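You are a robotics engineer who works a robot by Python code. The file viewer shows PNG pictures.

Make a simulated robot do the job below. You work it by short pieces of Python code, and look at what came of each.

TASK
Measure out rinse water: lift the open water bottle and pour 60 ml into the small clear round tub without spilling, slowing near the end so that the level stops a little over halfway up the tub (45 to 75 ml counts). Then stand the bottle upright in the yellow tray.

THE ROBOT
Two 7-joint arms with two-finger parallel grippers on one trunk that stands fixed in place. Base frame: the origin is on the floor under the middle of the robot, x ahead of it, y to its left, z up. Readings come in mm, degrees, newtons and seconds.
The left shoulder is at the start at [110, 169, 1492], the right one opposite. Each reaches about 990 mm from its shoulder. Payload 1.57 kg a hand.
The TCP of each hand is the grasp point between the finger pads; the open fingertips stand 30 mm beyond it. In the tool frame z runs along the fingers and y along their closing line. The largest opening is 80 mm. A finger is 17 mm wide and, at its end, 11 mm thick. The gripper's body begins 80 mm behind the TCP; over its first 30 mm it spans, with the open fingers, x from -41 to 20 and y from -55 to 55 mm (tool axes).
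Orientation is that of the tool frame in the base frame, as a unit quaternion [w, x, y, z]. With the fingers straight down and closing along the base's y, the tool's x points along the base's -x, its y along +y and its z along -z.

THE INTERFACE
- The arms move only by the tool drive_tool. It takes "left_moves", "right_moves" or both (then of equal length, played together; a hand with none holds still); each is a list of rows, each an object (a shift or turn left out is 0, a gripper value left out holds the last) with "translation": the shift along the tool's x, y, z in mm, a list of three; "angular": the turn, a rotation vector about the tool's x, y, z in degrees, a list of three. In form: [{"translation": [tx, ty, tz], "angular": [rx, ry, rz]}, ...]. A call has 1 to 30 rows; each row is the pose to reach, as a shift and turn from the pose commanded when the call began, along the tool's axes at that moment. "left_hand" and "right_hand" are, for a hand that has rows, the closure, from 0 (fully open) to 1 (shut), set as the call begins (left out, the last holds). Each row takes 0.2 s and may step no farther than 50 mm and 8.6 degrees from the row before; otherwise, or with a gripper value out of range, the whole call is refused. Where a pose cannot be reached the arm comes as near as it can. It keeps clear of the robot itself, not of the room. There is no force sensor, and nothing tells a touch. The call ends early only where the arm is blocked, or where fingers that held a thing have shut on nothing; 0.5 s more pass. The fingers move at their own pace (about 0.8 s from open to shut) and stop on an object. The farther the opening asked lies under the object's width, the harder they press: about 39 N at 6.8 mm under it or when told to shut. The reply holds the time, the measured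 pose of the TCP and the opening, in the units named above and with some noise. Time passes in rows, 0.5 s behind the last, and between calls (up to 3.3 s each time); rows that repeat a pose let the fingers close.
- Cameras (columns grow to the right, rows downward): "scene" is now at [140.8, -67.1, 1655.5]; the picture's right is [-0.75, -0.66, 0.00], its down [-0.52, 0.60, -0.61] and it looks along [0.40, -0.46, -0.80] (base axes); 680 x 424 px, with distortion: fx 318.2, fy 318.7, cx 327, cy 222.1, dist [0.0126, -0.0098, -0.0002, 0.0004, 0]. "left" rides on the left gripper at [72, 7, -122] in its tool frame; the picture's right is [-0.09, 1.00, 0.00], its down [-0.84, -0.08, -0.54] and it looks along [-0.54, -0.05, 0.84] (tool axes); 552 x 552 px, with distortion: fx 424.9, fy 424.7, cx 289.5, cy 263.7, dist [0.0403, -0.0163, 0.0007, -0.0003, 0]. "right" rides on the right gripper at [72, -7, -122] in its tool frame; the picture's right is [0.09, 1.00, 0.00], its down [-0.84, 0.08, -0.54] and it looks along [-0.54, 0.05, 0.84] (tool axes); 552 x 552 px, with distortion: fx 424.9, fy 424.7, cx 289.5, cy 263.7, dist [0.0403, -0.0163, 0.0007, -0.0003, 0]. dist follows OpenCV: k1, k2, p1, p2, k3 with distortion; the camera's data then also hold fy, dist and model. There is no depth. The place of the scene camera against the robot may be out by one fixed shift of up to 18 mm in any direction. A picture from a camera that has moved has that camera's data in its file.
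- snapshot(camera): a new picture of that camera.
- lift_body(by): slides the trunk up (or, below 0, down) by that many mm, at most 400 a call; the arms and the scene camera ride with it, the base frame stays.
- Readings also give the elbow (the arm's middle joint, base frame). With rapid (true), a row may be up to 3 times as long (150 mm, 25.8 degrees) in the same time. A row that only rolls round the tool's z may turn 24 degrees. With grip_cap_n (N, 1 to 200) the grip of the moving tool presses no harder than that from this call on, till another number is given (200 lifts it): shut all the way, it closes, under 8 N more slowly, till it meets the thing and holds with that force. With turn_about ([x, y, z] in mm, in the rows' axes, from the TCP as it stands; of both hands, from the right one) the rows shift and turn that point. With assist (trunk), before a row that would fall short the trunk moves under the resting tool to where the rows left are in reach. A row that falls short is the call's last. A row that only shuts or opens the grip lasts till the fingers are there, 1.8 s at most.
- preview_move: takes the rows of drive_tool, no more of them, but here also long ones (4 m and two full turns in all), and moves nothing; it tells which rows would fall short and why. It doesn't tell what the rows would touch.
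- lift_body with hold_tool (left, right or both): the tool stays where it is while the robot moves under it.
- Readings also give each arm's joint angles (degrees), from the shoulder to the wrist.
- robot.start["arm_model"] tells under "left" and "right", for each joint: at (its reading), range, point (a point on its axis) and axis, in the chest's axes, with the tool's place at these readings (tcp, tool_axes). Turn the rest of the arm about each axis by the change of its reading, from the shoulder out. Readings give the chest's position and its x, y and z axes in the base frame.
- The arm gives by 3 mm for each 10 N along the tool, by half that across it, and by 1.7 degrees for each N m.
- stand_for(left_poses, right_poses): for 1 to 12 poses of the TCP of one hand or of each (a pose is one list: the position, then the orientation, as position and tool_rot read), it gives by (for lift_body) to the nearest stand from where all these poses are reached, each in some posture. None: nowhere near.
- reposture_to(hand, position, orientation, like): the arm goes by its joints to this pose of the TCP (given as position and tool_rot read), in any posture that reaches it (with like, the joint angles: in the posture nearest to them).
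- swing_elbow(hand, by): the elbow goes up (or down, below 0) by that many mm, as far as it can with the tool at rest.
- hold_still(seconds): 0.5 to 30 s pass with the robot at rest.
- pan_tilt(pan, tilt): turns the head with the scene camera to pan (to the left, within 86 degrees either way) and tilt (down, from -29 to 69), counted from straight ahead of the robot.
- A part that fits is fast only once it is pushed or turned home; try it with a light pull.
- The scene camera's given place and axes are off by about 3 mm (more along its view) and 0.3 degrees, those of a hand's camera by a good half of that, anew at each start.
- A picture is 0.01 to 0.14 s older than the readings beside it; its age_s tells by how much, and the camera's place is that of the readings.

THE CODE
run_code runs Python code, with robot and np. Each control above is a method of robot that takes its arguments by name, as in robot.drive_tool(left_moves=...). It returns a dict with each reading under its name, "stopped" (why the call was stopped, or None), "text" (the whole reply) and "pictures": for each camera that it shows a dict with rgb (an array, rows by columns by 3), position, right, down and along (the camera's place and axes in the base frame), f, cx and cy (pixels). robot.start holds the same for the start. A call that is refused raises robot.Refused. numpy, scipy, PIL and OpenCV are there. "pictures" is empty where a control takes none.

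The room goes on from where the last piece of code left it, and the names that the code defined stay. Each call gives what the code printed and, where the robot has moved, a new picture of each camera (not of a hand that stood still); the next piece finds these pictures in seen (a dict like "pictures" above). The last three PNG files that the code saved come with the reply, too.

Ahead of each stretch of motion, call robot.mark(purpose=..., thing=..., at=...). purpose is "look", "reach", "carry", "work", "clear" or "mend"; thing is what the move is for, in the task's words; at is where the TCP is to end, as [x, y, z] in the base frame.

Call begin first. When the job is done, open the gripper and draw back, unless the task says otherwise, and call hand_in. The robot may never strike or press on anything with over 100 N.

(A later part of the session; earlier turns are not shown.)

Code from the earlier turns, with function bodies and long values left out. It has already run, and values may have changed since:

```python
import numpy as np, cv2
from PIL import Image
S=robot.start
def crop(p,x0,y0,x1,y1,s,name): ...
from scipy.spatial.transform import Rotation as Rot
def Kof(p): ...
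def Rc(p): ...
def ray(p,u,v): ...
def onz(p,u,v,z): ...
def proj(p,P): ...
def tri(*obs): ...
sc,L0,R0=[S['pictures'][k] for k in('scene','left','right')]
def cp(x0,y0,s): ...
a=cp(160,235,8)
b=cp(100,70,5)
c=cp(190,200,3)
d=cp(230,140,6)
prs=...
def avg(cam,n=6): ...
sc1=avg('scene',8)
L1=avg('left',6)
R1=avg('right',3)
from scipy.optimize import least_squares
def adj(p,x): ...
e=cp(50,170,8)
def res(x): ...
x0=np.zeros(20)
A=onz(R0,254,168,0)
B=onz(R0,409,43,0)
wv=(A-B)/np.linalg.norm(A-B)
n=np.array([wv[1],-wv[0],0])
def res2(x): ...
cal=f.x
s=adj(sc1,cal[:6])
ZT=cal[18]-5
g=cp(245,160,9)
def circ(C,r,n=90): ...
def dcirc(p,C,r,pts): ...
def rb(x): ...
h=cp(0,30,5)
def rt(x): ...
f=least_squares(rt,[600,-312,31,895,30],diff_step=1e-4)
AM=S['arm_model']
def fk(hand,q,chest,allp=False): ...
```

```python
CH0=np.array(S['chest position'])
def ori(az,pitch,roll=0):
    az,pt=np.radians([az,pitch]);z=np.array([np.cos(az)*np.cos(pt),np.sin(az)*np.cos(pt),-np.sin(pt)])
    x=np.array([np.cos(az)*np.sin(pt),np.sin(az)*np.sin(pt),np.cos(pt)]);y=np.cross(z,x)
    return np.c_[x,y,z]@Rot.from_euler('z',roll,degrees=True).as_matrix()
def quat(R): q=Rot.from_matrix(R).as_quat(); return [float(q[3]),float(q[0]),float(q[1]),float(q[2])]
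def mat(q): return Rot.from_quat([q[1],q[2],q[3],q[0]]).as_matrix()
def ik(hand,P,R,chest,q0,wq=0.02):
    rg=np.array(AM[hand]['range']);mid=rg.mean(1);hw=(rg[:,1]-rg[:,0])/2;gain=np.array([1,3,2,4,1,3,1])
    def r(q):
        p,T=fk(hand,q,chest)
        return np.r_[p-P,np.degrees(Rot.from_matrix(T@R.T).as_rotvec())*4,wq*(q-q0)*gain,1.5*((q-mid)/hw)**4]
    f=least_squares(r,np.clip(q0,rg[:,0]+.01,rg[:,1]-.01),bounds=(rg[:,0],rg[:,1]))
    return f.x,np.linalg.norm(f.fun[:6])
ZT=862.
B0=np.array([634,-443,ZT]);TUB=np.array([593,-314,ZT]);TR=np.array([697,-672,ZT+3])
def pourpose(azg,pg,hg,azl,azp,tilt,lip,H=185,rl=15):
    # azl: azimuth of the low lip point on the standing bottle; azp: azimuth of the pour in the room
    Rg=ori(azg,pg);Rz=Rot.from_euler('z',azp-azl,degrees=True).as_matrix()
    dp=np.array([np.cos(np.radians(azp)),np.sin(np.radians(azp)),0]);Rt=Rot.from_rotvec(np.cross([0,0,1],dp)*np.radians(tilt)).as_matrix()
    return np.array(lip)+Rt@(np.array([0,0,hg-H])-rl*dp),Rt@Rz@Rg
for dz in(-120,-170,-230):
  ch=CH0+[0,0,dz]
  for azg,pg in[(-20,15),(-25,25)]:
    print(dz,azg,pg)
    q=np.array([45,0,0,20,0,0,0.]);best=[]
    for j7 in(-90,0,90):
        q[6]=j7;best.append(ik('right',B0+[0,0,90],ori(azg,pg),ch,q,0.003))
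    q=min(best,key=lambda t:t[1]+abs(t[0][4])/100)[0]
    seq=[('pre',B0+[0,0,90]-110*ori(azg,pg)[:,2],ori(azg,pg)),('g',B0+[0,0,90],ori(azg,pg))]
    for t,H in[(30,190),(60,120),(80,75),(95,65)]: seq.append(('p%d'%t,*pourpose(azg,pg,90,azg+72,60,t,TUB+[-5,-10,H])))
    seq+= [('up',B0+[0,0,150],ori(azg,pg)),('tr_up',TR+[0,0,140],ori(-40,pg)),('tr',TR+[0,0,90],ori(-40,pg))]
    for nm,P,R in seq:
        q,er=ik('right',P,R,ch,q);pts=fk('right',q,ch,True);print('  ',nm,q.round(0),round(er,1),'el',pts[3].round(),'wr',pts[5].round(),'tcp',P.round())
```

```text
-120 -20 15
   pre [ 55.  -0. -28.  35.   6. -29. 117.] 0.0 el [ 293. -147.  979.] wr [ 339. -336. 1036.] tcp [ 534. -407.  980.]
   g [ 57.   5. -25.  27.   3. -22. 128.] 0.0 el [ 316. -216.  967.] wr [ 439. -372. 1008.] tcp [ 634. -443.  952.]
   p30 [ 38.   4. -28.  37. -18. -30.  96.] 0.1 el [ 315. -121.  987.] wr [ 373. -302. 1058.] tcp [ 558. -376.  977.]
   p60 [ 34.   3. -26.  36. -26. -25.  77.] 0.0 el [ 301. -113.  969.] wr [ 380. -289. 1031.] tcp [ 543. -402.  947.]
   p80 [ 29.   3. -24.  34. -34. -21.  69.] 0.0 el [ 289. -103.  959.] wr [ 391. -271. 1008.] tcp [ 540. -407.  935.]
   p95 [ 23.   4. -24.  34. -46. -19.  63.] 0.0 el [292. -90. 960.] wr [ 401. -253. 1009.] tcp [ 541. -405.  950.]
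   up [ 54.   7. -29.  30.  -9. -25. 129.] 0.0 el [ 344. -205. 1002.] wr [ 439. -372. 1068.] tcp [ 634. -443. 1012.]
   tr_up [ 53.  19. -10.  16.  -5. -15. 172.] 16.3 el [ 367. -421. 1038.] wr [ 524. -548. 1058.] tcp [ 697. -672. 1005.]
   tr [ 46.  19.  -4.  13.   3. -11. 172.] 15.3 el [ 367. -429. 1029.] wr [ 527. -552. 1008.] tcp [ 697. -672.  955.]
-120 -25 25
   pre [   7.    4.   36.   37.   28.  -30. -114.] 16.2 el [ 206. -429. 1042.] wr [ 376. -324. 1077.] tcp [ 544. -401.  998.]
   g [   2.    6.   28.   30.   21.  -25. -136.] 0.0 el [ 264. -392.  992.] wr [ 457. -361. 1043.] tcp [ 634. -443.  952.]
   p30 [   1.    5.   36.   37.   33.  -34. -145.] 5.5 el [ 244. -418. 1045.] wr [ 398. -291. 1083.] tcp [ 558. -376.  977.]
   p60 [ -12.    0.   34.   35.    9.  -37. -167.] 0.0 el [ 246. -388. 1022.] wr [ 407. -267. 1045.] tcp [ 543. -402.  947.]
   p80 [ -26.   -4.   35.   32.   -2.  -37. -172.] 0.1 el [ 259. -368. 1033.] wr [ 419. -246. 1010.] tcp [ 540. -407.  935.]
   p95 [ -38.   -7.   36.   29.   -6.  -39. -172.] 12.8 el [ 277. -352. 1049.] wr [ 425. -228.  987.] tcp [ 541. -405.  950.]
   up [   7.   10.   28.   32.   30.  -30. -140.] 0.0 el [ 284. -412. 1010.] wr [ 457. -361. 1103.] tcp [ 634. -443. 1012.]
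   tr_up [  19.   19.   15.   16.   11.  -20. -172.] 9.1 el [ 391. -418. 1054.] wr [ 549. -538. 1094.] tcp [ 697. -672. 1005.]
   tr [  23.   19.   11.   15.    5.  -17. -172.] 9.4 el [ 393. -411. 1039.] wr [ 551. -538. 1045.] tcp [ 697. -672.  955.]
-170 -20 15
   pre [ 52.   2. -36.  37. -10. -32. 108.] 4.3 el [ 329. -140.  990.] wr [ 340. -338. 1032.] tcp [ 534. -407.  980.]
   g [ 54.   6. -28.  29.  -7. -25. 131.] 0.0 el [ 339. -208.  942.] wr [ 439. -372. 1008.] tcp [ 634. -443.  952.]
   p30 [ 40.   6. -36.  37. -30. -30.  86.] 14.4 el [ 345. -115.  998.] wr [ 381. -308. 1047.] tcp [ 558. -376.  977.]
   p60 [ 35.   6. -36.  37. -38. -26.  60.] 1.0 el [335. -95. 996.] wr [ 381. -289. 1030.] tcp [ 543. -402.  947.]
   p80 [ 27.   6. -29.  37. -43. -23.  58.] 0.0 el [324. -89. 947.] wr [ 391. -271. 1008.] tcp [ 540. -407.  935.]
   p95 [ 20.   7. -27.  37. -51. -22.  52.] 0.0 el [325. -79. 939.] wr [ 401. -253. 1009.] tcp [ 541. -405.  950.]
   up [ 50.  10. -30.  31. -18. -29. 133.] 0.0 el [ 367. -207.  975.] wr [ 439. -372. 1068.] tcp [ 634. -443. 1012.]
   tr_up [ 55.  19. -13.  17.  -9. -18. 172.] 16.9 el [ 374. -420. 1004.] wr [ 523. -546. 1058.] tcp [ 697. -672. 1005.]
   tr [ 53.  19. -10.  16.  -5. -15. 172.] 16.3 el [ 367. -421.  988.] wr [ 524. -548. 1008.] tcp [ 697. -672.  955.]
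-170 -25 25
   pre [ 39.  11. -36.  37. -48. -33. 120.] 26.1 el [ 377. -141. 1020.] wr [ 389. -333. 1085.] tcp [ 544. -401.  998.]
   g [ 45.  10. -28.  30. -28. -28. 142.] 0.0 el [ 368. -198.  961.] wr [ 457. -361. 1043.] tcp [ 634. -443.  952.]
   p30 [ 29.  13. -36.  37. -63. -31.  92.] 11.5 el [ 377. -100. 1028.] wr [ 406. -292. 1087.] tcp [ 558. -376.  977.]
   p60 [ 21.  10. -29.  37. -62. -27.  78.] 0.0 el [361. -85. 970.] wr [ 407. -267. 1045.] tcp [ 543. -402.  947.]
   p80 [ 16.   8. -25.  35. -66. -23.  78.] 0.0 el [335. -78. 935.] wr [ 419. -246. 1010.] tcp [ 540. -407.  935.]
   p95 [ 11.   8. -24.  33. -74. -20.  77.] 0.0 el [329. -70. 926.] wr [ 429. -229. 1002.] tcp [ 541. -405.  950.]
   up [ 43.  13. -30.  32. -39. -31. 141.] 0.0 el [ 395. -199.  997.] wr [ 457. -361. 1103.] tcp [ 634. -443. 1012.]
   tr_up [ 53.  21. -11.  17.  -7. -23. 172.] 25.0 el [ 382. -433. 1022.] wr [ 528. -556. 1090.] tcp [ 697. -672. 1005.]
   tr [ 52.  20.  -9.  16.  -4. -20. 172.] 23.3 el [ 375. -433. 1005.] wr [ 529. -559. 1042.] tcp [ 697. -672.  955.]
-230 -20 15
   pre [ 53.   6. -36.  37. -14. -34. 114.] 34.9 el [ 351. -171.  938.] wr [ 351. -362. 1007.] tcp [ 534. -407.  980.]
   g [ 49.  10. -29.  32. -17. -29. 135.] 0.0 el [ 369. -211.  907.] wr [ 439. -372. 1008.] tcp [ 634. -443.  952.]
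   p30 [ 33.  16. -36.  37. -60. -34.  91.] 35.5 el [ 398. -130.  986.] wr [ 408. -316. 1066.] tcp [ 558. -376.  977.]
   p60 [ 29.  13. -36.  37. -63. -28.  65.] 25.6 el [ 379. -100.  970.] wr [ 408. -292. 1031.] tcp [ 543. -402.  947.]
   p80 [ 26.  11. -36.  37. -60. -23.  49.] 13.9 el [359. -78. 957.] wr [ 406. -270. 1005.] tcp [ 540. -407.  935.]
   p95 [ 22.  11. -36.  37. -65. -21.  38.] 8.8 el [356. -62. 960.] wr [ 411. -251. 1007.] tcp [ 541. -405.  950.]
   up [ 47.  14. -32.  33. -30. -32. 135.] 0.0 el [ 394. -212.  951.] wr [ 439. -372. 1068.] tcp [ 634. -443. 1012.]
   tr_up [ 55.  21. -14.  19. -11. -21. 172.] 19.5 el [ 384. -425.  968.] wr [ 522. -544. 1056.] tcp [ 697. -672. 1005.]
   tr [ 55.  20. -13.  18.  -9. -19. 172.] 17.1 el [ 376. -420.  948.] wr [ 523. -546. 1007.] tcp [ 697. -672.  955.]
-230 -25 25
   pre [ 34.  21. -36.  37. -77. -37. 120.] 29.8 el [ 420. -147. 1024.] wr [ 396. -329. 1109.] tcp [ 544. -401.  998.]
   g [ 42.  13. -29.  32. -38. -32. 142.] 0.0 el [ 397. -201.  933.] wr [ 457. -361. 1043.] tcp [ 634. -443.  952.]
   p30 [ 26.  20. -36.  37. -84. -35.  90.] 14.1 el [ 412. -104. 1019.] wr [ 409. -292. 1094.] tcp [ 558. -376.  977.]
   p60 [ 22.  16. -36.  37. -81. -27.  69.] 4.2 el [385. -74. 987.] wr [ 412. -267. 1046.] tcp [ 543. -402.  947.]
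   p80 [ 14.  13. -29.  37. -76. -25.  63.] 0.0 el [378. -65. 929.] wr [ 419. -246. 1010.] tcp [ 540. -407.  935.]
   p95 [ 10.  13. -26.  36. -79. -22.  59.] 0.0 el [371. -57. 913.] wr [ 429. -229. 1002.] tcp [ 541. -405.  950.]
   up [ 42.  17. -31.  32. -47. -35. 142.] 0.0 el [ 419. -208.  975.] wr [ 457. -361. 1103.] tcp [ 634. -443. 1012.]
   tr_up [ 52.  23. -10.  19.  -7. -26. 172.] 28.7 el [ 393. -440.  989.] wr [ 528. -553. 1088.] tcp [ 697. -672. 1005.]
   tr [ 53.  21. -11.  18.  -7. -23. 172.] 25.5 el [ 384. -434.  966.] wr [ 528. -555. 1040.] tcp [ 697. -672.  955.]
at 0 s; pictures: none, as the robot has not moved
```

```python
def interp(P0,Ra,P1,Rb,s):
    rv=Rot.from_matrix(Ra.T@Rb).as_rotvec(); return P0+(P1-P0)*s,Ra@Rot.from_rotvec(rv*s).as_matrix()
for dz in(-90,-120):
  ch=CH0+[0,0,dz]
  for azg,pg,azl,azp in[(-5,18,70,90),(5,18,80,95)]:
    print(dz,azg,pg)
    q=np.array(S['right_joint angles']);Rg=ori(azg,pg,180)
    P0=np.array(S['right_position'])+[0,0,dz];Ra=mat(S['right_tool_rot'])
    pre=B0+[0,0,90]-100*Rg[:,2]
    seq=[('w%.2f'%t,*interp(P0,Ra,pre,Rg,t)) for t in(.125,.25,.5,.75,1)]+[('g',B0+[0,0,90],Rg)]
    for t,H in[(30,190),(60,120),(80,75),(95,65)]: seq.append(('p%d'%t,*pourpose(azg,pg,90,azl,azp,t,TUB+[0,-12,H])))
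    seq=[(n,P,R@np.diag([-1,-1,1]) if n[0]=='p' else R) for n,P,R in seq]
    seq+= [('up',B0+[0,0,150],Rg),('tr_up',TR+[0,0,140],ori(-38,pg,180)),('tr',TR+[0,0,90],ori(-38,pg,180))]
    for nm,P,R in seq:
        q,er=ik('right',P,R,ch,q);pts=fk('right',q,ch,True);print('  ',nm,q.round(0),round(er,1),'el',pts[3].round(),'wr',pts[5].round(),'tcp',P.round(),'cam',(P+R@[72,-7,-122]).round())
  RL=ori(-72,41,180);PL=np.array([518,-34,975])-RL@[72,7,-122]
  q=np.array(S['left_joint angles'])
  for t in(.25,.5,.75,1):
    P,R=interp(np.array(S['left_position'])+[0,0,dz],mat(S['left_tool_rot']),PL,RL,t)
    q,er=ik('left',P,R,ch,q);pts=fk('left',q,ch,True);print('  L',q.round(0),round(er,1),'el',pts[3].round(),'wr',pts[5].round(),'tcp',P.round(),R@[-.54,-.05,.84])
```

```text
-156.] 27.4 el [ 392. -383. 1185.] wr [ 441. -452. 1001.] tcp [ 634. -443.  952.] cam [ 496. -438.  921.]
   p30 [   7.   31.   36.  -17.   69.  -21. -172.] 74.0 el [ 345. -445. 1260.] wr [ 441. -476. 1084.] tcp [ 593. -386.  977.] cam [ 461. -439.  972.]
   p60 [ -45.    5.   36.  -16.  164.  -33. -172.] 63.0 el [ 377. -250. 1074.] wr [ 398. -425.  974.] tcp [ 593. -416.  947.] cam [ 461. -464.  969.]
   p80 [ -78.   -5.   36.  -17.  164.  -23. -154.] 68.4 el [ 359. -181. 1073.] wr [ 453. -359. 1045.] tcp [ 593. -422.  935.] cam [ 461. -460.  972.]
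   p95 [ -82.   -5.   36.  -17.  164.  -20. -163.] 77.8 el [ 358. -166. 1074.] wr [ 466. -336. 1050.] tcp [ 593. -419.  950.] cam [ 461. -446.  995.]
   up [-86. -11.  36. -17. 164. -25. -53.] 75.4 el [ 354. -202. 1098.] wr [ 472. -366. 1122.] tcp [ 634. -443. 1012.] cam [ 496. -438.  981.]
   tr_up [-67. -19.  36.  -5. 164.  -9. -18.] 121.3 el [ 312. -323. 1145.] wr [ 457. -456. 1094.] tcp [ 697. -672. 1005.] cam [ 584. -592.  974.]
   tr [-64. -15.  36.  -5. 164.  -8. -28.] 133.2 el [ 312. -317. 1122.] wr [ 453. -447. 1058.] tcp [ 697. -672.  955.] cam [ 584. -592.  924.]
-90 5 18
   w0.12 [ 26.  37.  32.  -3.  -8. -29. -87.] 0.1 el [ 266. -504. 1321.] wr [ 289. -683. 1230.] tcp [ 323. -681. 1017.] cam [ 233. -690. 1127.]
   w0.25 [ 20.  37.  36.  -3.  -2. -29. -92.] 8.6 el [ 262. -489. 1314.] wr [ 291. -663. 1214.] tcp [ 354. -648. 1012.] cam [ 248. -659. 1106.]
   w0.50 [  46.   37.   24.  -17.   30.  -15. -116.] 8.3 el [ 201. -545. 1344.] wr [ 290. -599. 1170.] tcp [ 415. -583. 1003.] cam [ 286. -596. 1059.]
   w0.75 [  29.   35.   36.  -17.   46.  -19. -140.] 22.7 el [ 218. -511. 1293.] wr [ 313. -559. 1120.] tcp [ 477. -517.  993.] cam [ 337. -533. 1006.]
   w1.00 [  16.   27.   36.  -17.   77.  -29. -160.] 42.8 el [ 295. -480. 1221.] wr [ 349. -521. 1030.] tcp [ 539. -451.  983.] cam [ 402. -470.  952.]
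   g [  -1.   25.   36.  -17.  102.  -27. -159.] 4.4 el [ 374. -411. 1203.] wr [ 432. -466. 1016.] tcp [ 634. -443.  952.] cam [ 497. -462.  921.]
   p30 [   6.   31.   36.  -16.   68.  -23. -172.] 61.8 el [ 350. -441. 1255.] wr [ 443. -479. 1079.] tcp [ 598. -386.  977.] cam [ 472. -450.  972.]
   p60 [ -44.    4.   36.  -14.  164.  -33. -172.] 56.0 el [ 371. -261. 1073.] wr [ 406. -436.  976.] tcp [ 601. -415.  947.] cam [ 474. -475.  969.]
   p80 [ -78.   -5.   36.  -17.  164.  -24. -155.] 71.8 el [ 358. -186. 1074.] wr [ 452. -364. 1050.] tcp [ 601. -422.  935.] cam [ 473. -471.  972.]
   p95 [ -82.   -6.   36.  -17.  164.  -21. -163.] 81.7 el [ 357. -173. 1076.] wr [ 464. -344. 1057.] tcp [ 601. -419.  950.] cam [ 472. -457.  995.]
   up [-85. -12.  36. -17. 164. -27. -58.] 101.2 el [ 353. -208. 1100.] wr [ 470. -371. 1128.] tcp [ 634. -443. 1012.] cam [ 497. -462.  981.]
   tr_up [-67. -19.  36.  -5. 164.  -9. -18.] 121.3 el [ 312. -323. 1145.] wr [ 457. -456. 1094.] tcp [ 697. -672. 1005.] cam [ 584. -592.  974.]
   tr [-64. -15.  36.  -5. 164.  -8. -28.] 133.2 el [ 312. -317. 1122.] wr [ 453. -447. 1058.] tcp [ 697. -672.  955.] cam [ 584. -592.  924.]
  L [ 28.  37. -36.   1.  21. -30.  30.] 11.5 el [ 437.   62. 1346.] wr [ 561.  -71. 1286.] tcp [ 581.  -99. 1077.] [ 0.63 -0.33 -0.71]
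  L [ 26.  37. -36.  -5.  29. -18.   2.] 17.1 el [ 434.   52. 1346.] wr [ 535.  -52. 1221.] tcp [ 572. -122. 1034.] [ 0.61 -0.59 -0.53]
  L [ 28.  33. -35. -10.  50.  -9. -47.] 0.1 el [ 456.   75. 1316.] wr [ 502.  -29. 1162.] tcp [ 563. -145.  992.] [ 0.48 -0.81 -0.33]
  L [ 33.  24. -33.  -7.  46.  -8. -86.] 0.0 el [ 481.  128. 1217.] wr [ 504.  -14. 1090.] tcp [ 554. -169.  949.] [ 0.26 -0.96 -0.14]
-120 -5 18
   w0.12 [ 24.  37.  33.  -3. -10. -29. -87.] 0.1 el [ 267. -497. 1292.] wr [ 289. -678. 1203.] tcp [ 323. -679.  991.] cam [ 232. -685. 1100.]
   w0.25 [ 19.  37.  36.  -3.  -3. -29. -89.] 18.3 el [ 266. -486. 1284.] wr [ 295. -664. 1190.] tcp [ 354. -644.  990.] cam [ 247. -648. 1084.]
   w0.50 [  44.   37.   25.  -17.   31.  -15. -116.] 30.8 el [ 200. -542. 1311.] wr [ 292. -597. 1139.] tcp [ 415. -574.  988.] cam [ 285. -575. 1044.]
   w0.75 [  28.   37.   36.  -17.   39.  -17. -128.] 51.0 el [ 217. -506. 1284.] wr [ 326. -555. 1120.] tcp [ 477. -505.  985.] cam [ 336. -502.  999.]
   w1.00 [  16.   28.   36.  -17.   77.  -28. -156.] 88.2 el [ 295. -481. 1203.] wr [ 361. -526. 1017.] tcp [ 539. -435.  983.] cam [ 401. -430.  952.]
   g [  -2.   26.   36.  -17.  105.  -26. -157.] 39.3 el [ 378. -409. 1181.] wr [ 446. -468. 1000.] tcp [ 634. -443.  952.] cam [ 496. -438.  921.]
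   p30 [   9.   33.   36.  -17.   64.  -20. -172.] 73.2 el [ 332. -453. 1249.] wr [ 441. -480. 1080.] tcp [ 593. -386.  977.] cam [ 461. -439.  972.]
   p60 [   4.   36.   36.  -15.   48.  -13. -172.] 117.2 el [ 348. -433. 1277.] wr [ 474. -466. 1122.] tcp [ 593. -416.  947.] cam [ 461. -464.  969.]
   p80 [  -4.   37.   36.  -14.   37.   -8. -172.] 146.2 el [ 378. -400. 1284.] wr [ 507. -423. 1129.] tcp [ 593. -422.  935.] cam [ 461. -460.  972.]
   p95 [-18.  27.  33. -17. -32.  22. -82.] 0.0 el [ 456. -307. 1186.] wr [ 396. -348.  997.] tcp [ 593. -419.  950.] cam [ 461. -446.  995.]
   up [ -9.  35.  33. -17. -64.  15.  20.] 0.1 el [ 426. -361. 1271.] wr [ 430. -425. 1078.] tcp [ 634. -443. 1012.] cam [ 496. -438.  981.]
   tr_up [ 16.  28.  13.  -4. -46.   2.  47.] 0.0 el [ 463. -398. 1190.] wr [ 536. -546. 1071.] tcp [ 697. -672. 1005.] cam [ 584. -592.  974.]
   tr [ 19.  25.  10.  -1. -43.   1.  48.] 0.0 el [ 455. -399. 1135.] wr [ 536. -546. 1021.] tcp [ 697. -672.  955.] cam [ 584. -592.  924.]
-120 5 18
   w0.12 [ 25.  37.  32.  -3.  -9. -29. -88.] 0.1 el [ 267. -502. 1291.] wr [ 289. -683. 1203.] tcp [ 323. -681.  991.] cam [ 233. -690. 1100.]
   w0.25 [ 20.  37.  36.  -3.  -3. -30. -91.] 10.9 el [ 264. -487. 1284.] wr [ 292. -666. 1192.] tcp [ 354. -648.  990.] cam [ 248. -659. 1084.]
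   w0.50 [  50.   37.   20.  -17.   33.  -16. -115.] 17.5 el [ 202. -552. 1322.] wr [ 292. -609. 1149.] tcp [ 415. -583.  988.] cam [ 286. -596. 1044.]
   w0.75 [  30.   37.   36.  -17.   39.  -18. -134.] 24.0 el [ 210. -509. 1281.] wr [ 314. -560. 1115.] tcp [ 477. -517.  985.] cam [ 337. -533.  999.]
   w1.00 [  19.   30.   36.  -17.   69.  -27. -156.] 50.8 el [ 280. -490. 1217.] wr [ 354. -532. 1033.] tcp [ 539. -451.  983.] cam [ 402. -470.  952.]
   g [   3.   27.   36.  -17.   94.  -26. -158.] 14.3 el [ 362. -429. 1195.] wr [ 437. -477. 1013.] tcp [ 634. -443.  952.] cam [ 497. -462.  921.]
   p30 [   9.   33.   36.  -17.   61.  -20. -172.] 59.8 el [ 332. -453. 1252.] wr [ 441. -478. 1084.] tcp [ 598. -386.  977.] cam [ 472. -450.  972.]
   p60 [   3.   35.   36.  -13.   50.  -16. -172.] 109.5 el [ 357. -428. 1265.] wr [ 479. -478. 1110.] tcp [ 601. -415.  947.] cam [ 474. -475.  969.]
   p80 [  -4.   37.   36.  -13.   36.  -10. -172.] 142.7 el [ 377. -400. 1284.] wr [ 506. -433. 1131.] tcp [ 601. -422.  935.] cam [ 473. -471.  972.]
   p95 [-14.  27.  31. -17. -36.  22. -82.] 0.0 el [ 459. -319. 1185.] wr [ 398. -366.  997.] tcp [ 601. -419.  950.] cam [ 472. -457.  995.]
   up [ -2.  34.  28. -17. -73.  17.  25.] 0.1 el [ 434. -378. 1263.] wr [ 430. -461. 1078.] tcp [ 634. -443. 1012.] cam [ 497. -462.  981.]
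   tr_up [ 15.  28.  13.  -4. -48.   1.  50.] 0.0 el [ 464. -395. 1186.] wr [ 536. -546. 1071.] tcp [ 697. -672. 1005.] cam [ 584. -592.  974.]
   tr [ 18.  25.  10.  -1. -45.   1.  51.] 0.0 el [ 455. -396. 1131.] wr [ 536. -546. 1021.] tcp [ 697. -672.  955.] cam [ 584. -592.  924.]
  L [ 28.  37. -36.   2.  21. -31.  30.] 12.5 el [ 438.   65. 1316.] wr [ 562.  -71. 1264.] tcp [ 581.  -99. 1054.] [ 0.63 -0.33 -0.71]
  L [ 27.  37. -36.  -3.  28. -20.   4.] 24.2 el [ 436.   59. 1316.] wr [ 544.  -55. 1206.] tcp [ 572. -122. 1019.] [ 0.61 -0.59 -0.53]
  L [ 30.  36. -36. -10.  59. -10. -52.] 0.1 el [ 445.   75. 1305.] wr [ 502.  -29. 1154.] tcp [ 563. -145.  984.] [ 0.48 -0.81 -0.33]
  L [ 35.  26. -34.  -8.  57.  -8. -90.] 0.0 el [ 477.  128. 1216.] wr [ 504.  -14. 1090.] tcp [ 554. -169.  949.] [ 0.26 -0.96 -0.14]
at 0 s; pictures: none, as the robot has not moved
```

```python
def pourpose(Rg,hg,azl,azp,tilt,lip,H=185,rl=15):
    Rz=Rot.from_euler('z',azp-azl,degrees=True).as_matrix()
    dp=np.array([np.cos(np.radians(azp)),np.sin(np.radians(azp)),0]);Rt=Rot.from_rotvec(np.cross([0,0,1],dp)*np.radians(tilt)).as_matrix()
    return np.array(lip)+Rt@(np.array([0,0,hg-H])-rl*dp),Rt@Rz@Rg
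for dz in(-70,-110):
  ch=CH0+[0,0,dz]
  for azg,pg,azl,azp in[(-10,12,68,80),(0,12,78,90)]:
    print(dz,azg,pg)
    q=np.array([50,0,0,30,0,-25,0.]);Rg=ori(azg,pg,180)
    pre=B0+[0,0,90]-100*Rg[:,2]
    seq=[('pre',pre,Rg),('g',B0+[0,0,90],Rg),('lift',B0+[0,0,120],Rg)]
    for t,H in[(30,190),(60,120),(80,75),(95,65)]: seq.append(('p%d'%t,*pourpose(Rg,90,azl,azp,t,TUB+[0,-12,H])))
    seq+= [('up',B0+[0,0,150],ori(-15,pg,180)),('tr_up',TR+[0,0,140],ori(-38,pg,180)),('tr',TR+[0,0,90],ori(-38,pg,180))]
    for nm,P,R in seq:
        q,er=ik('right',P,R,ch,q);pts=fk('right',q,ch,True);print('  ',nm,q.round(0),round(er,1),'el',pts[3].round(),'wr',pts[5].round(),'tcp',P.round(),'cam',(P+R@[72,-7,-122]).round())
        if nm=='pre':qp=q
    for t in np.linspace(0,1,6):
        P,R=fk('right',np.array(S['right_joint angles'])*(1-t)+qp*t,ch);print('     path',P.round(),R[:,2])
```

```text
-70 -10 12
   pre [ 46.   3.   4.  32.  44. -21. -22.] 0.0 el [ 162. -312.  936.] wr [ 331. -389. 1018.] tcp [ 538. -426.  973.] cam [ 404. -410.  928.]
   g [ 36.   7.   3.  26.  38. -17. -26.] 0.0 el [ 244. -333.  951.] wr [ 427. -406.  997.] tcp [ 634. -443.  952.] cam [ 501. -427.  907.]
   lift [ 37.   7.   2.  28.  34. -20. -21.] 0.0 el [ 253. -333.  954.] wr [ 427. -406. 1027.] tcp [ 634. -443.  982.] cam [ 501. -427.  937.]
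   p30 [ 31.   4.   8.  33.  35. -23. -37.] 0.0 el [ 199. -332.  947.] wr [ 377. -365. 1038.] tcp [ 582. -386.  977.] cam [ 445. -415.  956.]
   p60 [ 23.   3.  12.  31.  20. -19. -53.] 0.0 el [ 186. -329.  950.] wr [ 378. -362. 1008.] tcp [ 577. -414.  947.] cam [ 440. -447.  955.]
   p80 [ 16.   1.  11.  31.   4. -17. -62.] 0.0 el [ 185. -311.  947.] wr [ 380. -349.  986.] tcp [ 576. -421.  935.] cam [ 440. -448.  962.]
   p95 [ 10.   1.  11.  31. -10. -17. -66.] 0.0 el [ 187. -302.  947.] wr [ 383. -335.  990.] tcp [ 577. -418.  950.] cam [ 442. -437.  989.]
   up [ 39.   7.  -5.  30.  19. -23. -21.] 0.0 el [ 281. -296.  957.] wr [ 431. -388. 1057.] tcp [ 634. -443. 1012.] cam [ 502. -415.  967.]
   tr_up [ 36.  18.   2.  14.   4. -10.  -1.] 0.0 el [ 373. -418. 1067.] wr [ 531. -542. 1050.] tcp [ 697. -672. 1005.] cam [ 587. -595.  960.]
   tr [ 35.  20.   1.   5. -12.  -2.  13.] 4.1 el [ 403. -420. 1105.] wr [ 530. -539. 1002.] tcp [ 697. -672.  955.] cam [ 587. -595.  910.]
     path [ 289. -714. 1045.] [ 0.  0. -1.]
     path [ 338. -801. 1025.] [ 0.01 -0.36 -0.93]
     path [ 424. -812.  986.] [ 0.19 -0.55 -0.81]
     path [ 509. -732.  938.] [ 0.5  -0.54 -0.68]
     path [ 552. -586.  922.] [ 0.79 -0.36 -0.5 ]
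     path [ 538. -426.  973.] [ 0.96 -0.17 -0.21]
-70 0 12
   pre [ 58.   5.   1.  28.  62. -24. -45.] 0.0 el [ 171. -337.  941.] wr [ 326. -443. 1018.] tcp [ 536. -443.  973.] cam [ 402. -450.  928.]
   g [ 48.   8.  -1.  23.  56. -20. -51.] 0.0 el [ 246. -352.  959.] wr [ 424. -443.  997.] tcp [ 634. -443.  952.] cam [ 500. -450.  907.]
   lift [ 47.   8.  -1.  25.  51. -22. -42.] 0.0 el [ 253. -354.  962.] wr [ 424. -443. 1027.] tcp [ 634. -443.  982.] cam [ 500. -450.  937.]
   p30 [ 41.   6.   5.  29.  53. -24. -58.] 0.0 el [ 213. -347.  950.] wr [ 387. -402. 1038.] tcp [ 593. -386.  977.] cam [ 463. -439.  956.]
   p60 [ 34.   5.   9.  29.  45. -19. -80.] 0.0 el [ 198. -350.  953.] wr [ 387. -399. 1008.] tcp [ 593. -416.  947.] cam [ 463. -472.  955.]
   p80 [ 28.   4.  11.  29.  35. -16. -91.] 0.0 el [ 193. -339.  952.] wr [ 387. -386.  986.] tcp [ 593. -422.  935.] cam [ 463. -473.  962.]
   p95 [ 24.   3.  11.  30.  24. -16. -96.] 0.0 el [ 193. -328.  949.] wr [ 387. -371.  990.] tcp [ 593. -419.  950.] cam [ 463. -461.  989.]
   up [ 48.   7. -13.  29.  17. -23. -36.] 0.0 el [ 295. -264.  972.] wr [ 431. -388. 1057.] tcp [ 634. -443. 1012.] cam [ 502. -415.  967.]
   tr_up [ 39.  18.  -0.  14.   2. -10.  -2.] 0.0 el [ 373. -418. 1069.] wr [ 531. -542. 1050.] tcp [ 697. -672. 1005.] cam [ 587. -595.  960.]
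   tr [ 35.  20.   1.   5. -12.  -2.  13.] 4.1 el [ 403. -420. 1105.] wr [ 530. -539. 1002.] tcp [ 697. -672.  955.] cam [ 587. -595.  910.]
     path [ 289. -714. 1045.] [ 0.  0. -1.]
     path [ 341. -790. 1017.] [ 0.06 -0.27 -0.96]
     path [ 419. -794.  965.] [ 0.26 -0.39 -0.88]
     path [ 494. -717.  912.] [ 0.55 -0.32 -0.77]
     path [ 539. -582.  906.] [ 0.81 -0.14 -0.56]
     path [ 536. -443.  973.] [ 0.98 -0.   -0.21]
-110 -10 12
   pre [ 49.   4.   1.  34.  40. -25. -20.] 0.0 el [ 189. -310.  896.] wr [ 331. -389. 1018.] tcp [ 538. -426.  973.] cam [ 404. -410.  928.]
   g [ 40.   7.  -1.  28.  32. -21. -24.] 0.0 el [ 260. -325.  914.] wr [ 427. -406.  997.] tcp [ 634. -443.  952.] cam [ 501. -427.  907.]
   lift [ 40.   8.  -2.  30.  29. -24. -20.] 0.0 el [ 274. -327.  920.] wr [ 427. -406. 1027.] tcp [ 634. -443.  982.] cam [ 501. -427.  937.]
   p30 [ 36.   6.   4.  34.  34. -27. -37.] 0.0 el [ 226. -330.  907.] wr [ 377. -365. 1038.] tcp [ 582. -386.  977.] cam [ 445. -415.  956.]
   p60 [ 27.   4.  10.  34.  22. -23. -55.] 0.0 el [ 203. -334.  910.] wr [ 378. -362. 1008.] tcp [ 577. -414.  947.] cam [ 440. -447.  955.]
   p80 [ 18.   2.  12.  33.   8. -21. -64.] 0.0 el [ 194. -323.  911.] wr [ 380. -349.  986.] tcp [ 576. -421.  935.] cam [ 440. -448.  962.]
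   p95 [ 10.   1.  14.  33.  -5. -20. -65.] 0.0 el [ 193. -324.  918.] wr [ 383. -335.  990.] tcp [ 577. -418.  950.] cam [ 442. -437.  989.]
   up [ 38.   9.  -5.  32.  17. -26. -17.] 0.0 el [ 300. -304.  926.] wr [ 431. -388. 1057.] tcp [ 634. -443. 1012.] cam [ 502. -415.  967.]
   tr_up [ 37.  18.   1.  17.   3. -14.  -1.] 0.0 el [ 373. -418. 1028.] wr [ 531. -542. 1050.] tcp [ 697. -672. 1005.] cam [ 587. -595.  960.]
   tr [37. 18.  2. 13.  5. -9. -2.] 0.0 el [ 374. -419. 1029.] wr [ 531. -542. 1000.] tcp [ 697. -672.  955.] cam [ 587. -595.  910.]
     path [ 289. -714. 1005.] [ 0.  0. -1.]
     path [ 342. -800.  994.] [ 0.01 -0.35 -0.94]
     path [ 433. -805.  960.] [ 0.2  -0.53 -0.82]
     path [ 519. -721.  917.] [ 0.5 -0.5 -0.7]
     path [ 558. -576.  912.] [ 0.79 -0.33 -0.51]
     path [ 538. -426.  973.] [ 0.96 -0.17 -0.21]
-110 0 12
   pre [ 57.   6.   2.  30.  60. -26. -32.] 0.0 el [ 180. -356.  907.] wr [ 326. -443. 1018.] tcp [ 536. -443.  973.] cam [ 402. -450.  928.]
   g [ 45.   9.   1.  26.  51. -22. -38.] 0.0 el [ 253. -361.  924.] wr [ 424. -443.  997.] tcp [ 634. -443.  952.] cam [ 500. -450.  907.]
   lift [ 45.   9.   1.  27.  48. -24. -30.] 0.0 el [ 262. -368.  930.] wr [ 424. -443. 1027.] tcp [ 634. -443.  982.] cam [ 500. -450.  937.]
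   p30 [ 39.   8.   7.  32.  53. -26. -46.] 0.0 el [ 223. -372.  923.] wr [ 387. -402. 1038.] tcp [ 593. -386.  977.] cam [ 463. -439.  956.]
   p60 [ 32.   6.  12.  31.  43. -22. -67.] 0.0 el [ 204. -372.  925.] wr [ 387. -399. 1008.] tcp [ 593. -416.  947.] cam [ 463. -472.  955.]
   p80 [ 26.   4.  14.  31.  32. -19. -79.] 0.0 el [ 196. -359.  923.] wr [ 387. -386.  986.] tcp [ 593. -422.  935.] cam [ 463. -473.  962.]
   p95 [ 21.   4.  15.  32.  21. -18. -83.] 0.0 el [ 197. -352.  924.] wr [ 387. -371.  990.] tcp [ 593. -419.  950.] cam [ 463. -461.  989.]
   up [ 42.   8.  -9.  31.  15. -26. -23.] 0.0 el [ 308. -287.  931.] wr [ 431. -388. 1057.] tcp [ 634. -443. 1012.] cam [ 502. -415.  967.]
   tr_up [ 39.  18.  -0.  17.   1. -14.  -1.] 0.0 el [ 373. -417. 1029.] wr [ 531. -542. 1050.] tcp [ 697. -672. 1005.] cam [ 587. -595.  960.]
   tr [38. 18.  1. 13.  3. -9. -2.] 0.0 el [ 374. -419. 1030.] wr [ 531. -542. 1000.] tcp [ 697. -672.  955.] cam [ 587. -595.  910.]
     path [ 289. -714. 1005.] [ 0.  0. -1.]
     path [ 341. -796.  991.] [ 0.07 -0.3  -0.95]
     path [ 423. -804.  956.] [ 0.27 -0.44 -0.86]
     path [ 502. -730.  916.] [ 0.56 -0.38 -0.74]
     path [ 545. -594.  913.] [ 0.82 -0.19 -0.54]
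     path [ 536. -443.  973.] [ 0.98 -0.   -0.21]
at 0 s; pictures: none, as the robot has not moved
```

```python
ch=CH0;azg,pg,hg=-8,16,95
Rg=ori(azg,pg,180);pre=B0+[0,0,hg]-150*Rg[:,2]
q=np.array([45,0,0,30,30,-25,-20.])
seq=[('pre',pre,Rg),('g',B0+[0,0,hg],Rg),('lift',B0+[0,0,120],Rg)]
for t,H in[(30,190),(60,120),(80,75),(95,65)]: seq.append(('p%d'%t,*pourpose(Rg,hg,68,82,t,TUB+[0,-12,H])))
for nm,P,R in seq:
    q,er=ik('right',P,R,ch,q);pts=fk('right',q,ch,True);print('  ',nm,q.round(0),round(er,1),'el',pts[3].round(),'wr',pts[5].round(),'tcp',P.round(),'cam',(P+R@[72,-7,-122]).round())
    if nm=='pre':qp=q
W=np.array([.694,-.72,0])
for t in np.linspace(0,1,11):
    P,R=fk('right',np.array(S['right_joint angles'])*(1-t)+qp*t,ch)
    K=np.array([P+R@k for k in[(0,50,30),(0,-50,30),(90,-7,-122)]])
    print(P.round(),'zmin',K[:,2].min().round(),'wall',(1029-(K@W).max()).round(),'bottle',(np.linalg.norm(K[:,:2]-B0[:2],axis=1).min()-33).round())
```

```text
pre [ 55.   1.   4.  30.  55. -21. -37.] 0.0 el [ 121. -292. 1002.] wr [ 287. -394. 1058.] tcp [ 491. -423.  998.] cam [ 354. -411.  963.]
   g [ 40.   7.   2.  21.  50. -15. -47.] 0.0 el [ 242. -336. 1022.] wr [ 429. -414. 1016.] tcp [ 634. -443.  957.] cam [ 497. -431.  921.]
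   lift [ 41.   7.   1.  23.  43. -17. -39.] 0.0 el [ 246. -329. 1021.] wr [ 429. -414. 1041.] tcp [ 634. -443.  982.] cam [ 497. -431.  946.]
   p30 [ 33.   4.   6.  29.  38. -20. -52.] 0.0 el [ 196. -312. 1009.] wr [ 384. -369. 1058.] tcp [ 585. -383.  982.] cam [ 448. -417.  971.]
   p60 [ 24.   2.   7.  28.  20. -16. -67.] 0.0 el [ 193. -298. 1008.] wr [ 386. -357. 1023.] tcp [ 581. -411.  950.] cam [ 444. -443.  967.]
   p80 [ 20.   2.   5.  27.   2. -13. -76.] 0.0 el [ 198. -270. 1003.] wr [ 389. -339.  996.] tcp [ 580. -416.  936.] cam [ 444. -440.  969.]
   p95 [ 17.   1.   2.  27. -12. -12. -83.] 0.0 el [ 204. -245. 1000.] wr [ 391. -323.  994.] tcp [ 581. -413.  950.] cam [ 446. -427.  993.]
[ 289. -714. 1115.] zmin 1085.0 wall 279.0 bottle 376.0
[ 302. -764. 1100.] zmin 1061.0 wall 232.0 bottle 398.0
[ 325. -798. 1080.] zmin 1036.0 wall 189.0 bottle 408.0
[ 356. -814. 1053.] zmin 1005.0 wall 154.0 bottle 402.0
[ 391. -807. 1021.] zmin 971.0 wall 132.0 bottle 376.0
[ 427. -777.  986.] zmin 937.0 wall 126.0 bottle 330.0
[ 458. -726.  956.] zmin 909.0 wall 139.0 bottle 265.0
[ 482. -658.  937.] zmin 896.0 wall 170.0 bottle 189.0
[ 496. -579.  937.] zmin 904.0 wall 216.0 bottle 114.0
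[ 499. -498.  957.] zmin 933.0 wall 271.0 bottle 70.0
[ 491. -423.  998.] zmin 945.0 wall 330.0 bottle 93.0
at 0 s; pictures: none, as the robot has not moved
```

```python
pre=np.array([491,-423,1025.]);qp,er=ik('right',pre,Rg,CH0,np.array([50,1,0,31,38,-22,-28.]));print(qp,er)
robot.mark(purpose='reach',thing='water bottle',at=pre.tolist())
r=robot.reposture_to(hand='right',position=pre.tolist(),orientation=quat(Rg),like=qp.tolist());print(r['text'])
```

```text
[ 56.84   1.5    2.51  32.2   52.06 -23.94 -32.62] 0.009761201605069483
t: 5.7
left_position: [589.7, -74.8, 1209.1]
left_tool_rot: [-0.002, 0.0, 1.0, 0.0]
left_finger_gap: 79.8
left_joint angles: [24.3, 35.5, -32.3, 5.4, 16.8, -39.3, 47.3]
left_elbow: [457.2, 65.2, 1427.6]
right_position: [490.6, -423.3, 1025.6]
right_tool_rot: [0.598, 0.057, 0.798, -0.043]
right_finger_gap: 80.3
right_joint angles: [52.0, -3.5, 18.9, 30.9, 75.2, -13.2, -36.5]
right_elbow: [85.5, -301.0, 1055.0]
trunk travel left (down, up): [-806.0, 84.0]
chest position: [2.4, -1.5, 1406.4]
chest axes: [[1.0, 0.0, -0.0022], [0.0, 1.0, 0.0008], [0.0022, -0.0008, 1.0]]
head pan, tilt: [-48.8, 52.5]
at 6 s; pictures: scene, right
```

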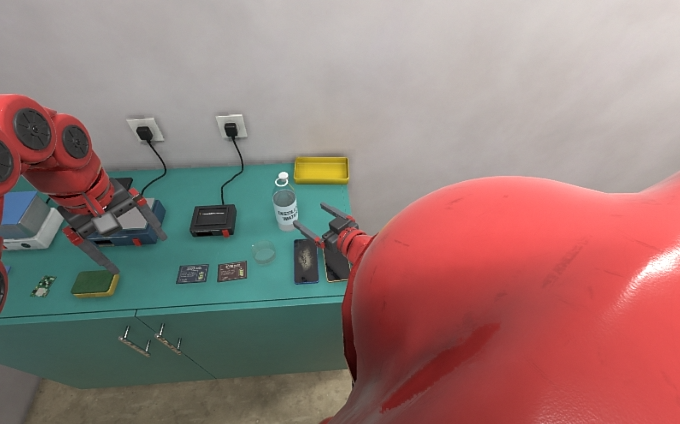

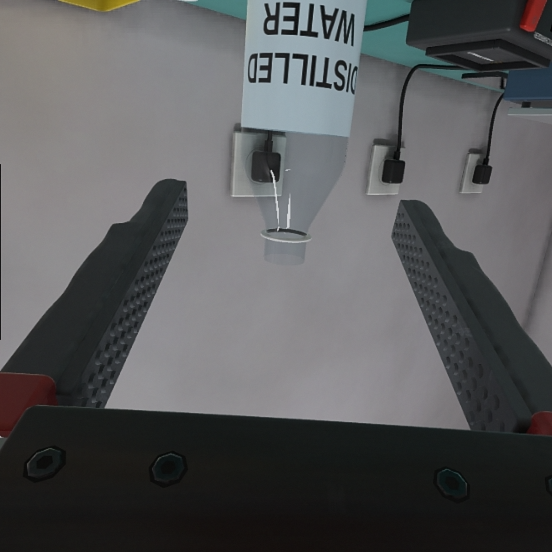

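```python
R2=avg('right',6);sc2=avg('scene',4)
def crope(p,x0,y0,x1,y1,s,name,lo=1,hi=99,flip=False):
    A=p.get('f32',p['rgb']).astype(np.float32)[y0:y1,x0:x1]
    m=A.mean((0,1));D=A-m;l,h_=np.percentile(D,[lo,hi]);A=np.clip((D-l)/(h_-l)*255,0,255)
    A=np.clip(cv2.resize(A,None,fx=s,fy=s,interpolation=cv2.INTER_CUBIC),0,255).astype(np.uint8)
    if flip:A=A[::-1,::-1]
    Image.fromarray(A).save(name)
crope(R2,225,110,375,280,6,'a.png',8,92)
print(R2['position'])
```

```text
[ 354.4 -410.1  990.6]
at 6 s; pictures: a.png
```

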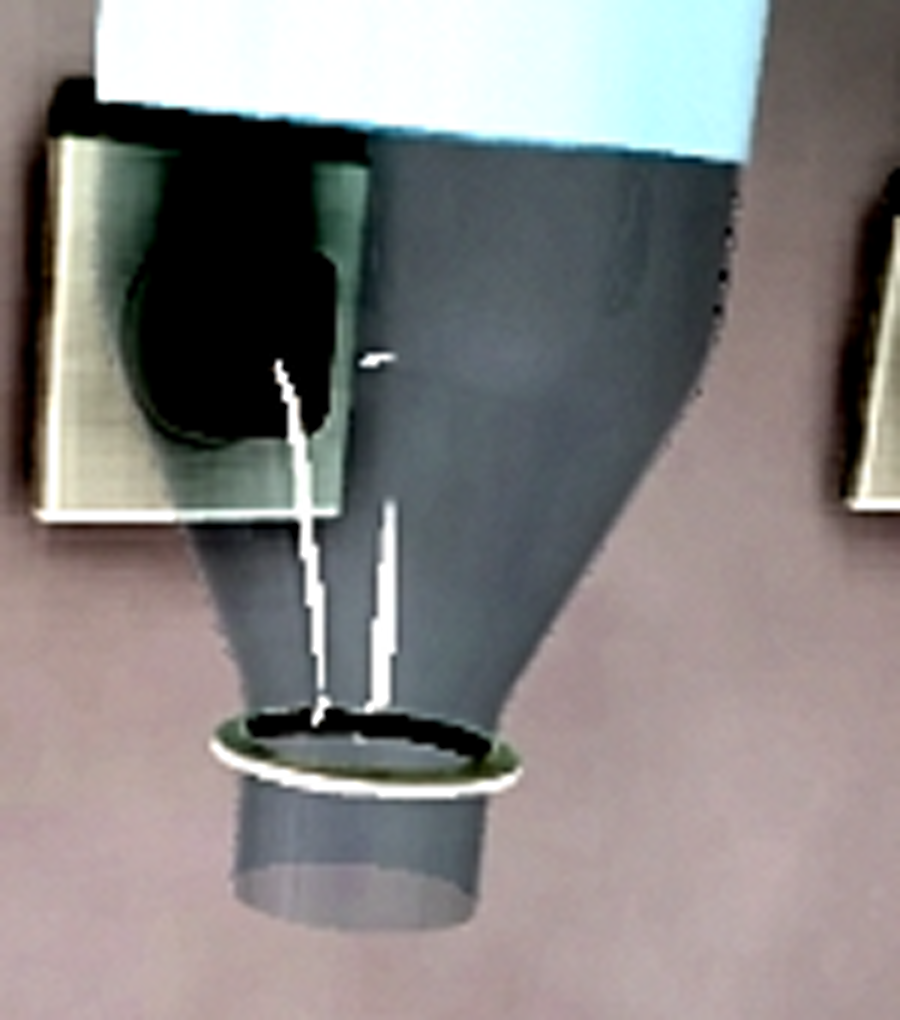

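```python
k=cp(225,110,6)
def sil(p,u,v,C):
    o,dd=ray(p,u,v);t=((C[:2]-o[:2])@dd[:2])/(dd[:2]@dd[:2]);X=o+t*dd;n=np.array([-dd[1],dd[0]])/np.linalg.norm(dd[:2]);return round((X[:2]-C[:2])@n,1),round(X[2],1)
for P in[(96,102),(746,162),(722,310),(110,310),(700,390),(170,490),(600,560),(205,580),(510,690),(243,680),(212,742),(522,772),(236,880),(478,905)]: print(P,sil(R2,*k(*P),B0))
def rows(Pc,Rc_,poses):
    return [dict(translation=(Rc_.T@(P-Pc)).tolist(),angular=np.degrees(Rot.from_matrix(Rc_.T@R).as_rotvec()).tolist()) for P,R in poses]
def ease(n): t=np.arange(1,n+1)/n; return t*t*(3-2*t)
cmd={'right':(pre,Rg),'left':(np.array(r['left_position']),mat(r['left_tool_rot']))}
RL=ori(-68,43,180);PL=np.array([500,-55,978])-RL@[72,7,-122];print(PL)
pl=[interp(*cmd['left'],PL,RL,t) for t in ease(16)]
print(robot.preview_move(left_moves=rows(*cmd['left'],pl))['text'])
def campose(hand,P,R):
    sg=1 if hand=='left' else -1
    p=dict(L1);p['position']=P+R@[72,7*sg,-122];p['right']=R@[-.09*sg,1,0];p['down']=R@[-.84,-.08*sg,-.54];p['along']=R@[-.54,-.05*sg,.84];return p
print(proj(campose('left',PL,RL),[TUB,TUB+[0,0,37],TUB+[0,0,100],B0,B0+[0,0,200]]))
print([ (PL+RL@k_).round() for k_ in[(8,50,30),(8,-50,30)]])
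```

```text
(96, 102) (np.float64(-31.0), np.float64(987.0))
(746, 162) (np.float64(37.0), np.float64(986.9))
(722, 310) (np.float64(36.5), np.float64(1001.9))
(110, 310) (np.float64(-28.4), np.float64(1007.8))
(700, 390) (np.float64(35.2), np.float64(1010.3))
(170, 490) (np.float64(-20.9), np.float64(1026.3))
(600, 560) (np.float64(26.7), np.float64(1029.5))
(205, 580) (np.float64(-16.4), np.float64(1035.8))
(510, 690) (np.float64(18.4), np.float64(1045.0))
(243, 680) (np.float64(-11.4), np.float64(1046.7))
(212, 742) (np.float64(-14.4), np.float64(1054.0))
(522, 772) (np.float64(20.7), np.float64(1054.1))
(236, 880) (np.float64(-10.5), np.float64(1069.9))
(478, 905) (np.float64(17.4), np.float64(1070.2))
[ 545.33 -185.88  947.45]
left hand would fall short: row 3, 4, 5, 6, 7, 8, 9, 10, 11, 12, 13, 14, 15, 16 (row 3: joint 3, 6 at its end (1 is at the shoulder); short by 6.0 mm and 2.0 degrees; another posture of the arm reaches the last pose; with assist the robot looks for a place from which the rows are in reach)
[[287.33 169.37]
 [291.01 221.43]
 [297.69 315.72]
 [286.14 223.56]
 [300.66 435.5 ]]
[array([ 598., -182.,  921.]), array([ 505., -220.,  921.])]
at 6 s; pictures: scene
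```

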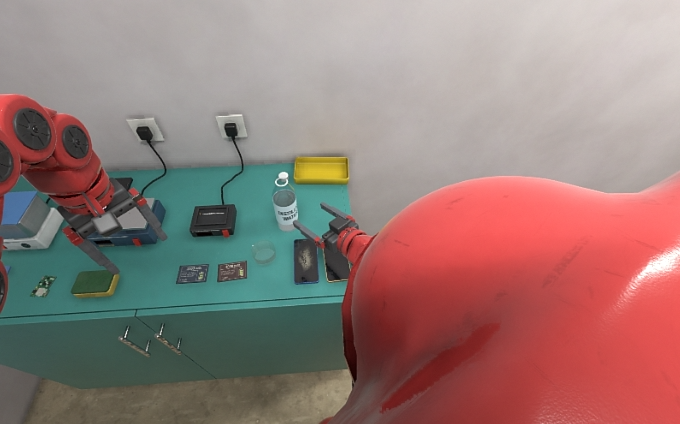

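```python
CH=np.array(r['chest position'])
q0=np.array(r['left_joint angles'])
q1,er=ik('left',PL,RL,CH,np.array([28,24,-25,-3,35,-8,-80.]));print(q1,er)
def jpath(hand,q0,q1,Pa,Ra,Pb,Rb,ts):
    A=fk(hand,q0,CH);B=fk(hand,q1,CH);out=[]
    ea=Rot.from_matrix(A[1].T@Ra).as_rotvec();eb=Rot.from_matrix(B[1].T@Rb).as_rotvec()
    for t in ts:
        P,R=fk(hand,q0+(q1-q0)*t,CH)
        out.append((P+(Pa-A[0])*(1-t)+(Pb-B[0])*t,(Rot.from_matrix(R)*Rot.from_rotvec(ea*(1-t)+eb*t)).as_matrix()))
    return out
pl=jpath('left',q0,q1,*cmd['left'],PL,RL,ease(18))
for P,R in pl[::2]:print(P.round(),R[:,2])
print(robot.preview_move(left_moves=rows(*cmd['left'],pl))['text'])
```

```text
[ 22.77  18.26 -25.58  -5.21  33.72  -5.53 -83.11] 0.0068578377446230476
[ 590.  -77. 1206.] [-0.01 -0.01 -1.  ]
[ 593.  -91. 1185.] [-0.03 -0.11 -0.99]
[ 595. -115. 1152.] [-0.05 -0.26 -0.96]
[ 594. -145. 1113.] [-0.06 -0.44 -0.89]
[ 590. -171. 1073.] [-0.02 -0.6  -0.8 ]
[ 582. -187. 1034.] [ 0.06 -0.69 -0.72]
[ 571. -193.  997.] [ 0.15 -0.72 -0.68]
[ 557. -190.  967.] [ 0.23 -0.7  -0.67]
[ 547. -187.  950.] [ 0.27 -0.68 -0.68]
every row is in reach
at 6 s; pictures: scene
```

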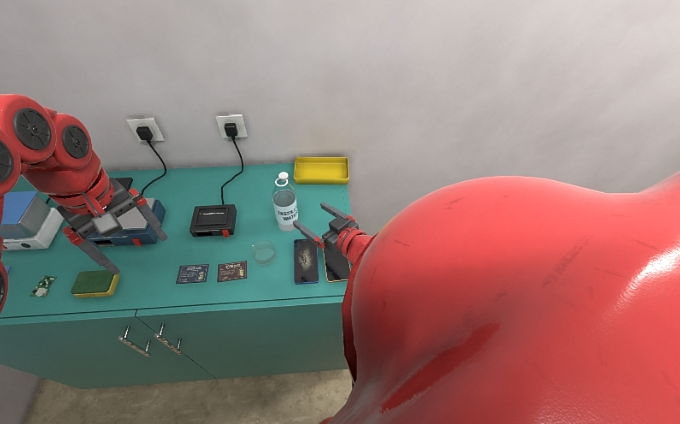

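```python
def go(left=None,right=None,**kw):
    global r
    if left is not None: kw['left_moves']=rows(*cmd['left'],left)
    if right is not None: kw['right_moves']=rows(*cmd['right'],right)
    r=robot.drive_tool(**kw)
    if left is not None: cmd['left']=left[-1]
    if right is not None: cmd['right']=right[-1]
    if r['stopped']: print('STOPPED',r['stopped'])
    return r
robot.mark(purpose='look',thing='small clear round tub',at=PL.tolist())
go(left=pl);print(r['text'],r['pictures'].keys())
L2=avg('left',6)
crope(L2,220,120,360,260,7,'a.png',1,99)
crope(L2,220,300,370,460,6,'b.png',3,90)
```

```text
Traceback (most recent call last):
  File "code16", line 12, in <module>
    go(left=pl);print(r['text'],r['pictures'].keys())
    ~~^^^^^^^^^
  File "code16", line 6, in go
    r=robot.drive_tool(**kw)
Refused: row 7 steps farther than a row can; nothing moved
at 6 s; pictures: scene
```

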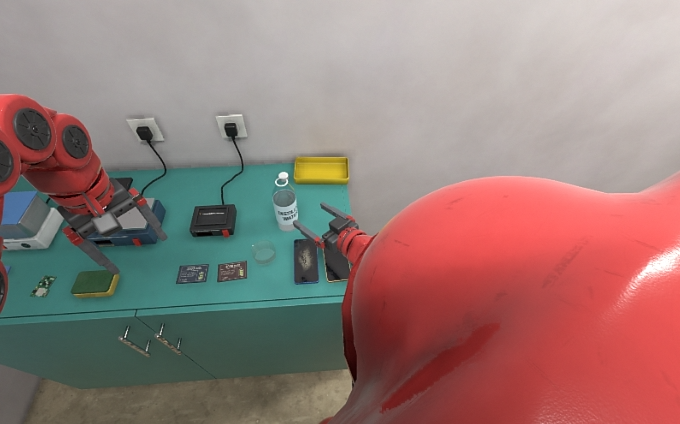

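```python
def steps(hand,pl):
    ps=[cmd[hand]]+list(pl)
    return max(np.linalg.norm(a_[0]-b_[0]) for a_,b_ in zip(ps,ps[1:])),max(np.degrees(Rot.from_matrix(a_[1].T@b_[1]).magnitude()) for a_,b_ in zip(ps,ps[1:]))
for n_ in range(19,31):
    pl=jpath('left',q0,q1,*cmd['left'],PL,RL,ease(n_))
    if steps('left',pl)[1]<8: break
print(n_,steps('left',pl))
robot.mark(purpose='look',thing='small clear round tub',at=PL.tolist())
go(left=pl);print(r['text'],r['pictures'].keys())
L2=avg('left',6)
crope(L2,220,120,360,260,7,'a.png',1,99)
crope(L2,220,300,370,460,6,'b.png',3,90)
```

```text
20 (np.float64(22.191372305954836), np.float64(7.766583905766099))
t: 11.0
left_position: [544.3, -183.5, 949.5]
left_tool_rot: [0.331, 0.513, 0.761, -0.22]
left_finger_gap: 79.8
left_joint angles: [0.5, 3.8, -26.8, 22.9, -10.5, -27.9, -67.4]
left_elbow: [280.8, 10.3, 1107.4]
right_position: [490.7, -423.5, 1025.5]
right_tool_rot: [0.599, 0.057, 0.798, -0.043]
right_finger_gap: 80.3
right_joint angles: [51.6, -3.5, 19.1, 30.8, 75.4, -13.0, -36.4]
right_elbow: [86.8, -297.7, 1054.2]
left joints allow a turn about the tool's z of: [140.0, -250.0]
trunk travel left (down, up): [-806.0, 84.0]
chest position: [1.8, -1.3, 1407.3]
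chest axes: [[1.0, 0.0, -0.0016], [0.0, 1.0, 0.001], [0.0016, -0.001, 1.0]]
head pan, tilt: [-48.8, 52.5] dict_keys([])
at 11 s; pictures: scene, left, a.png, b.png
```

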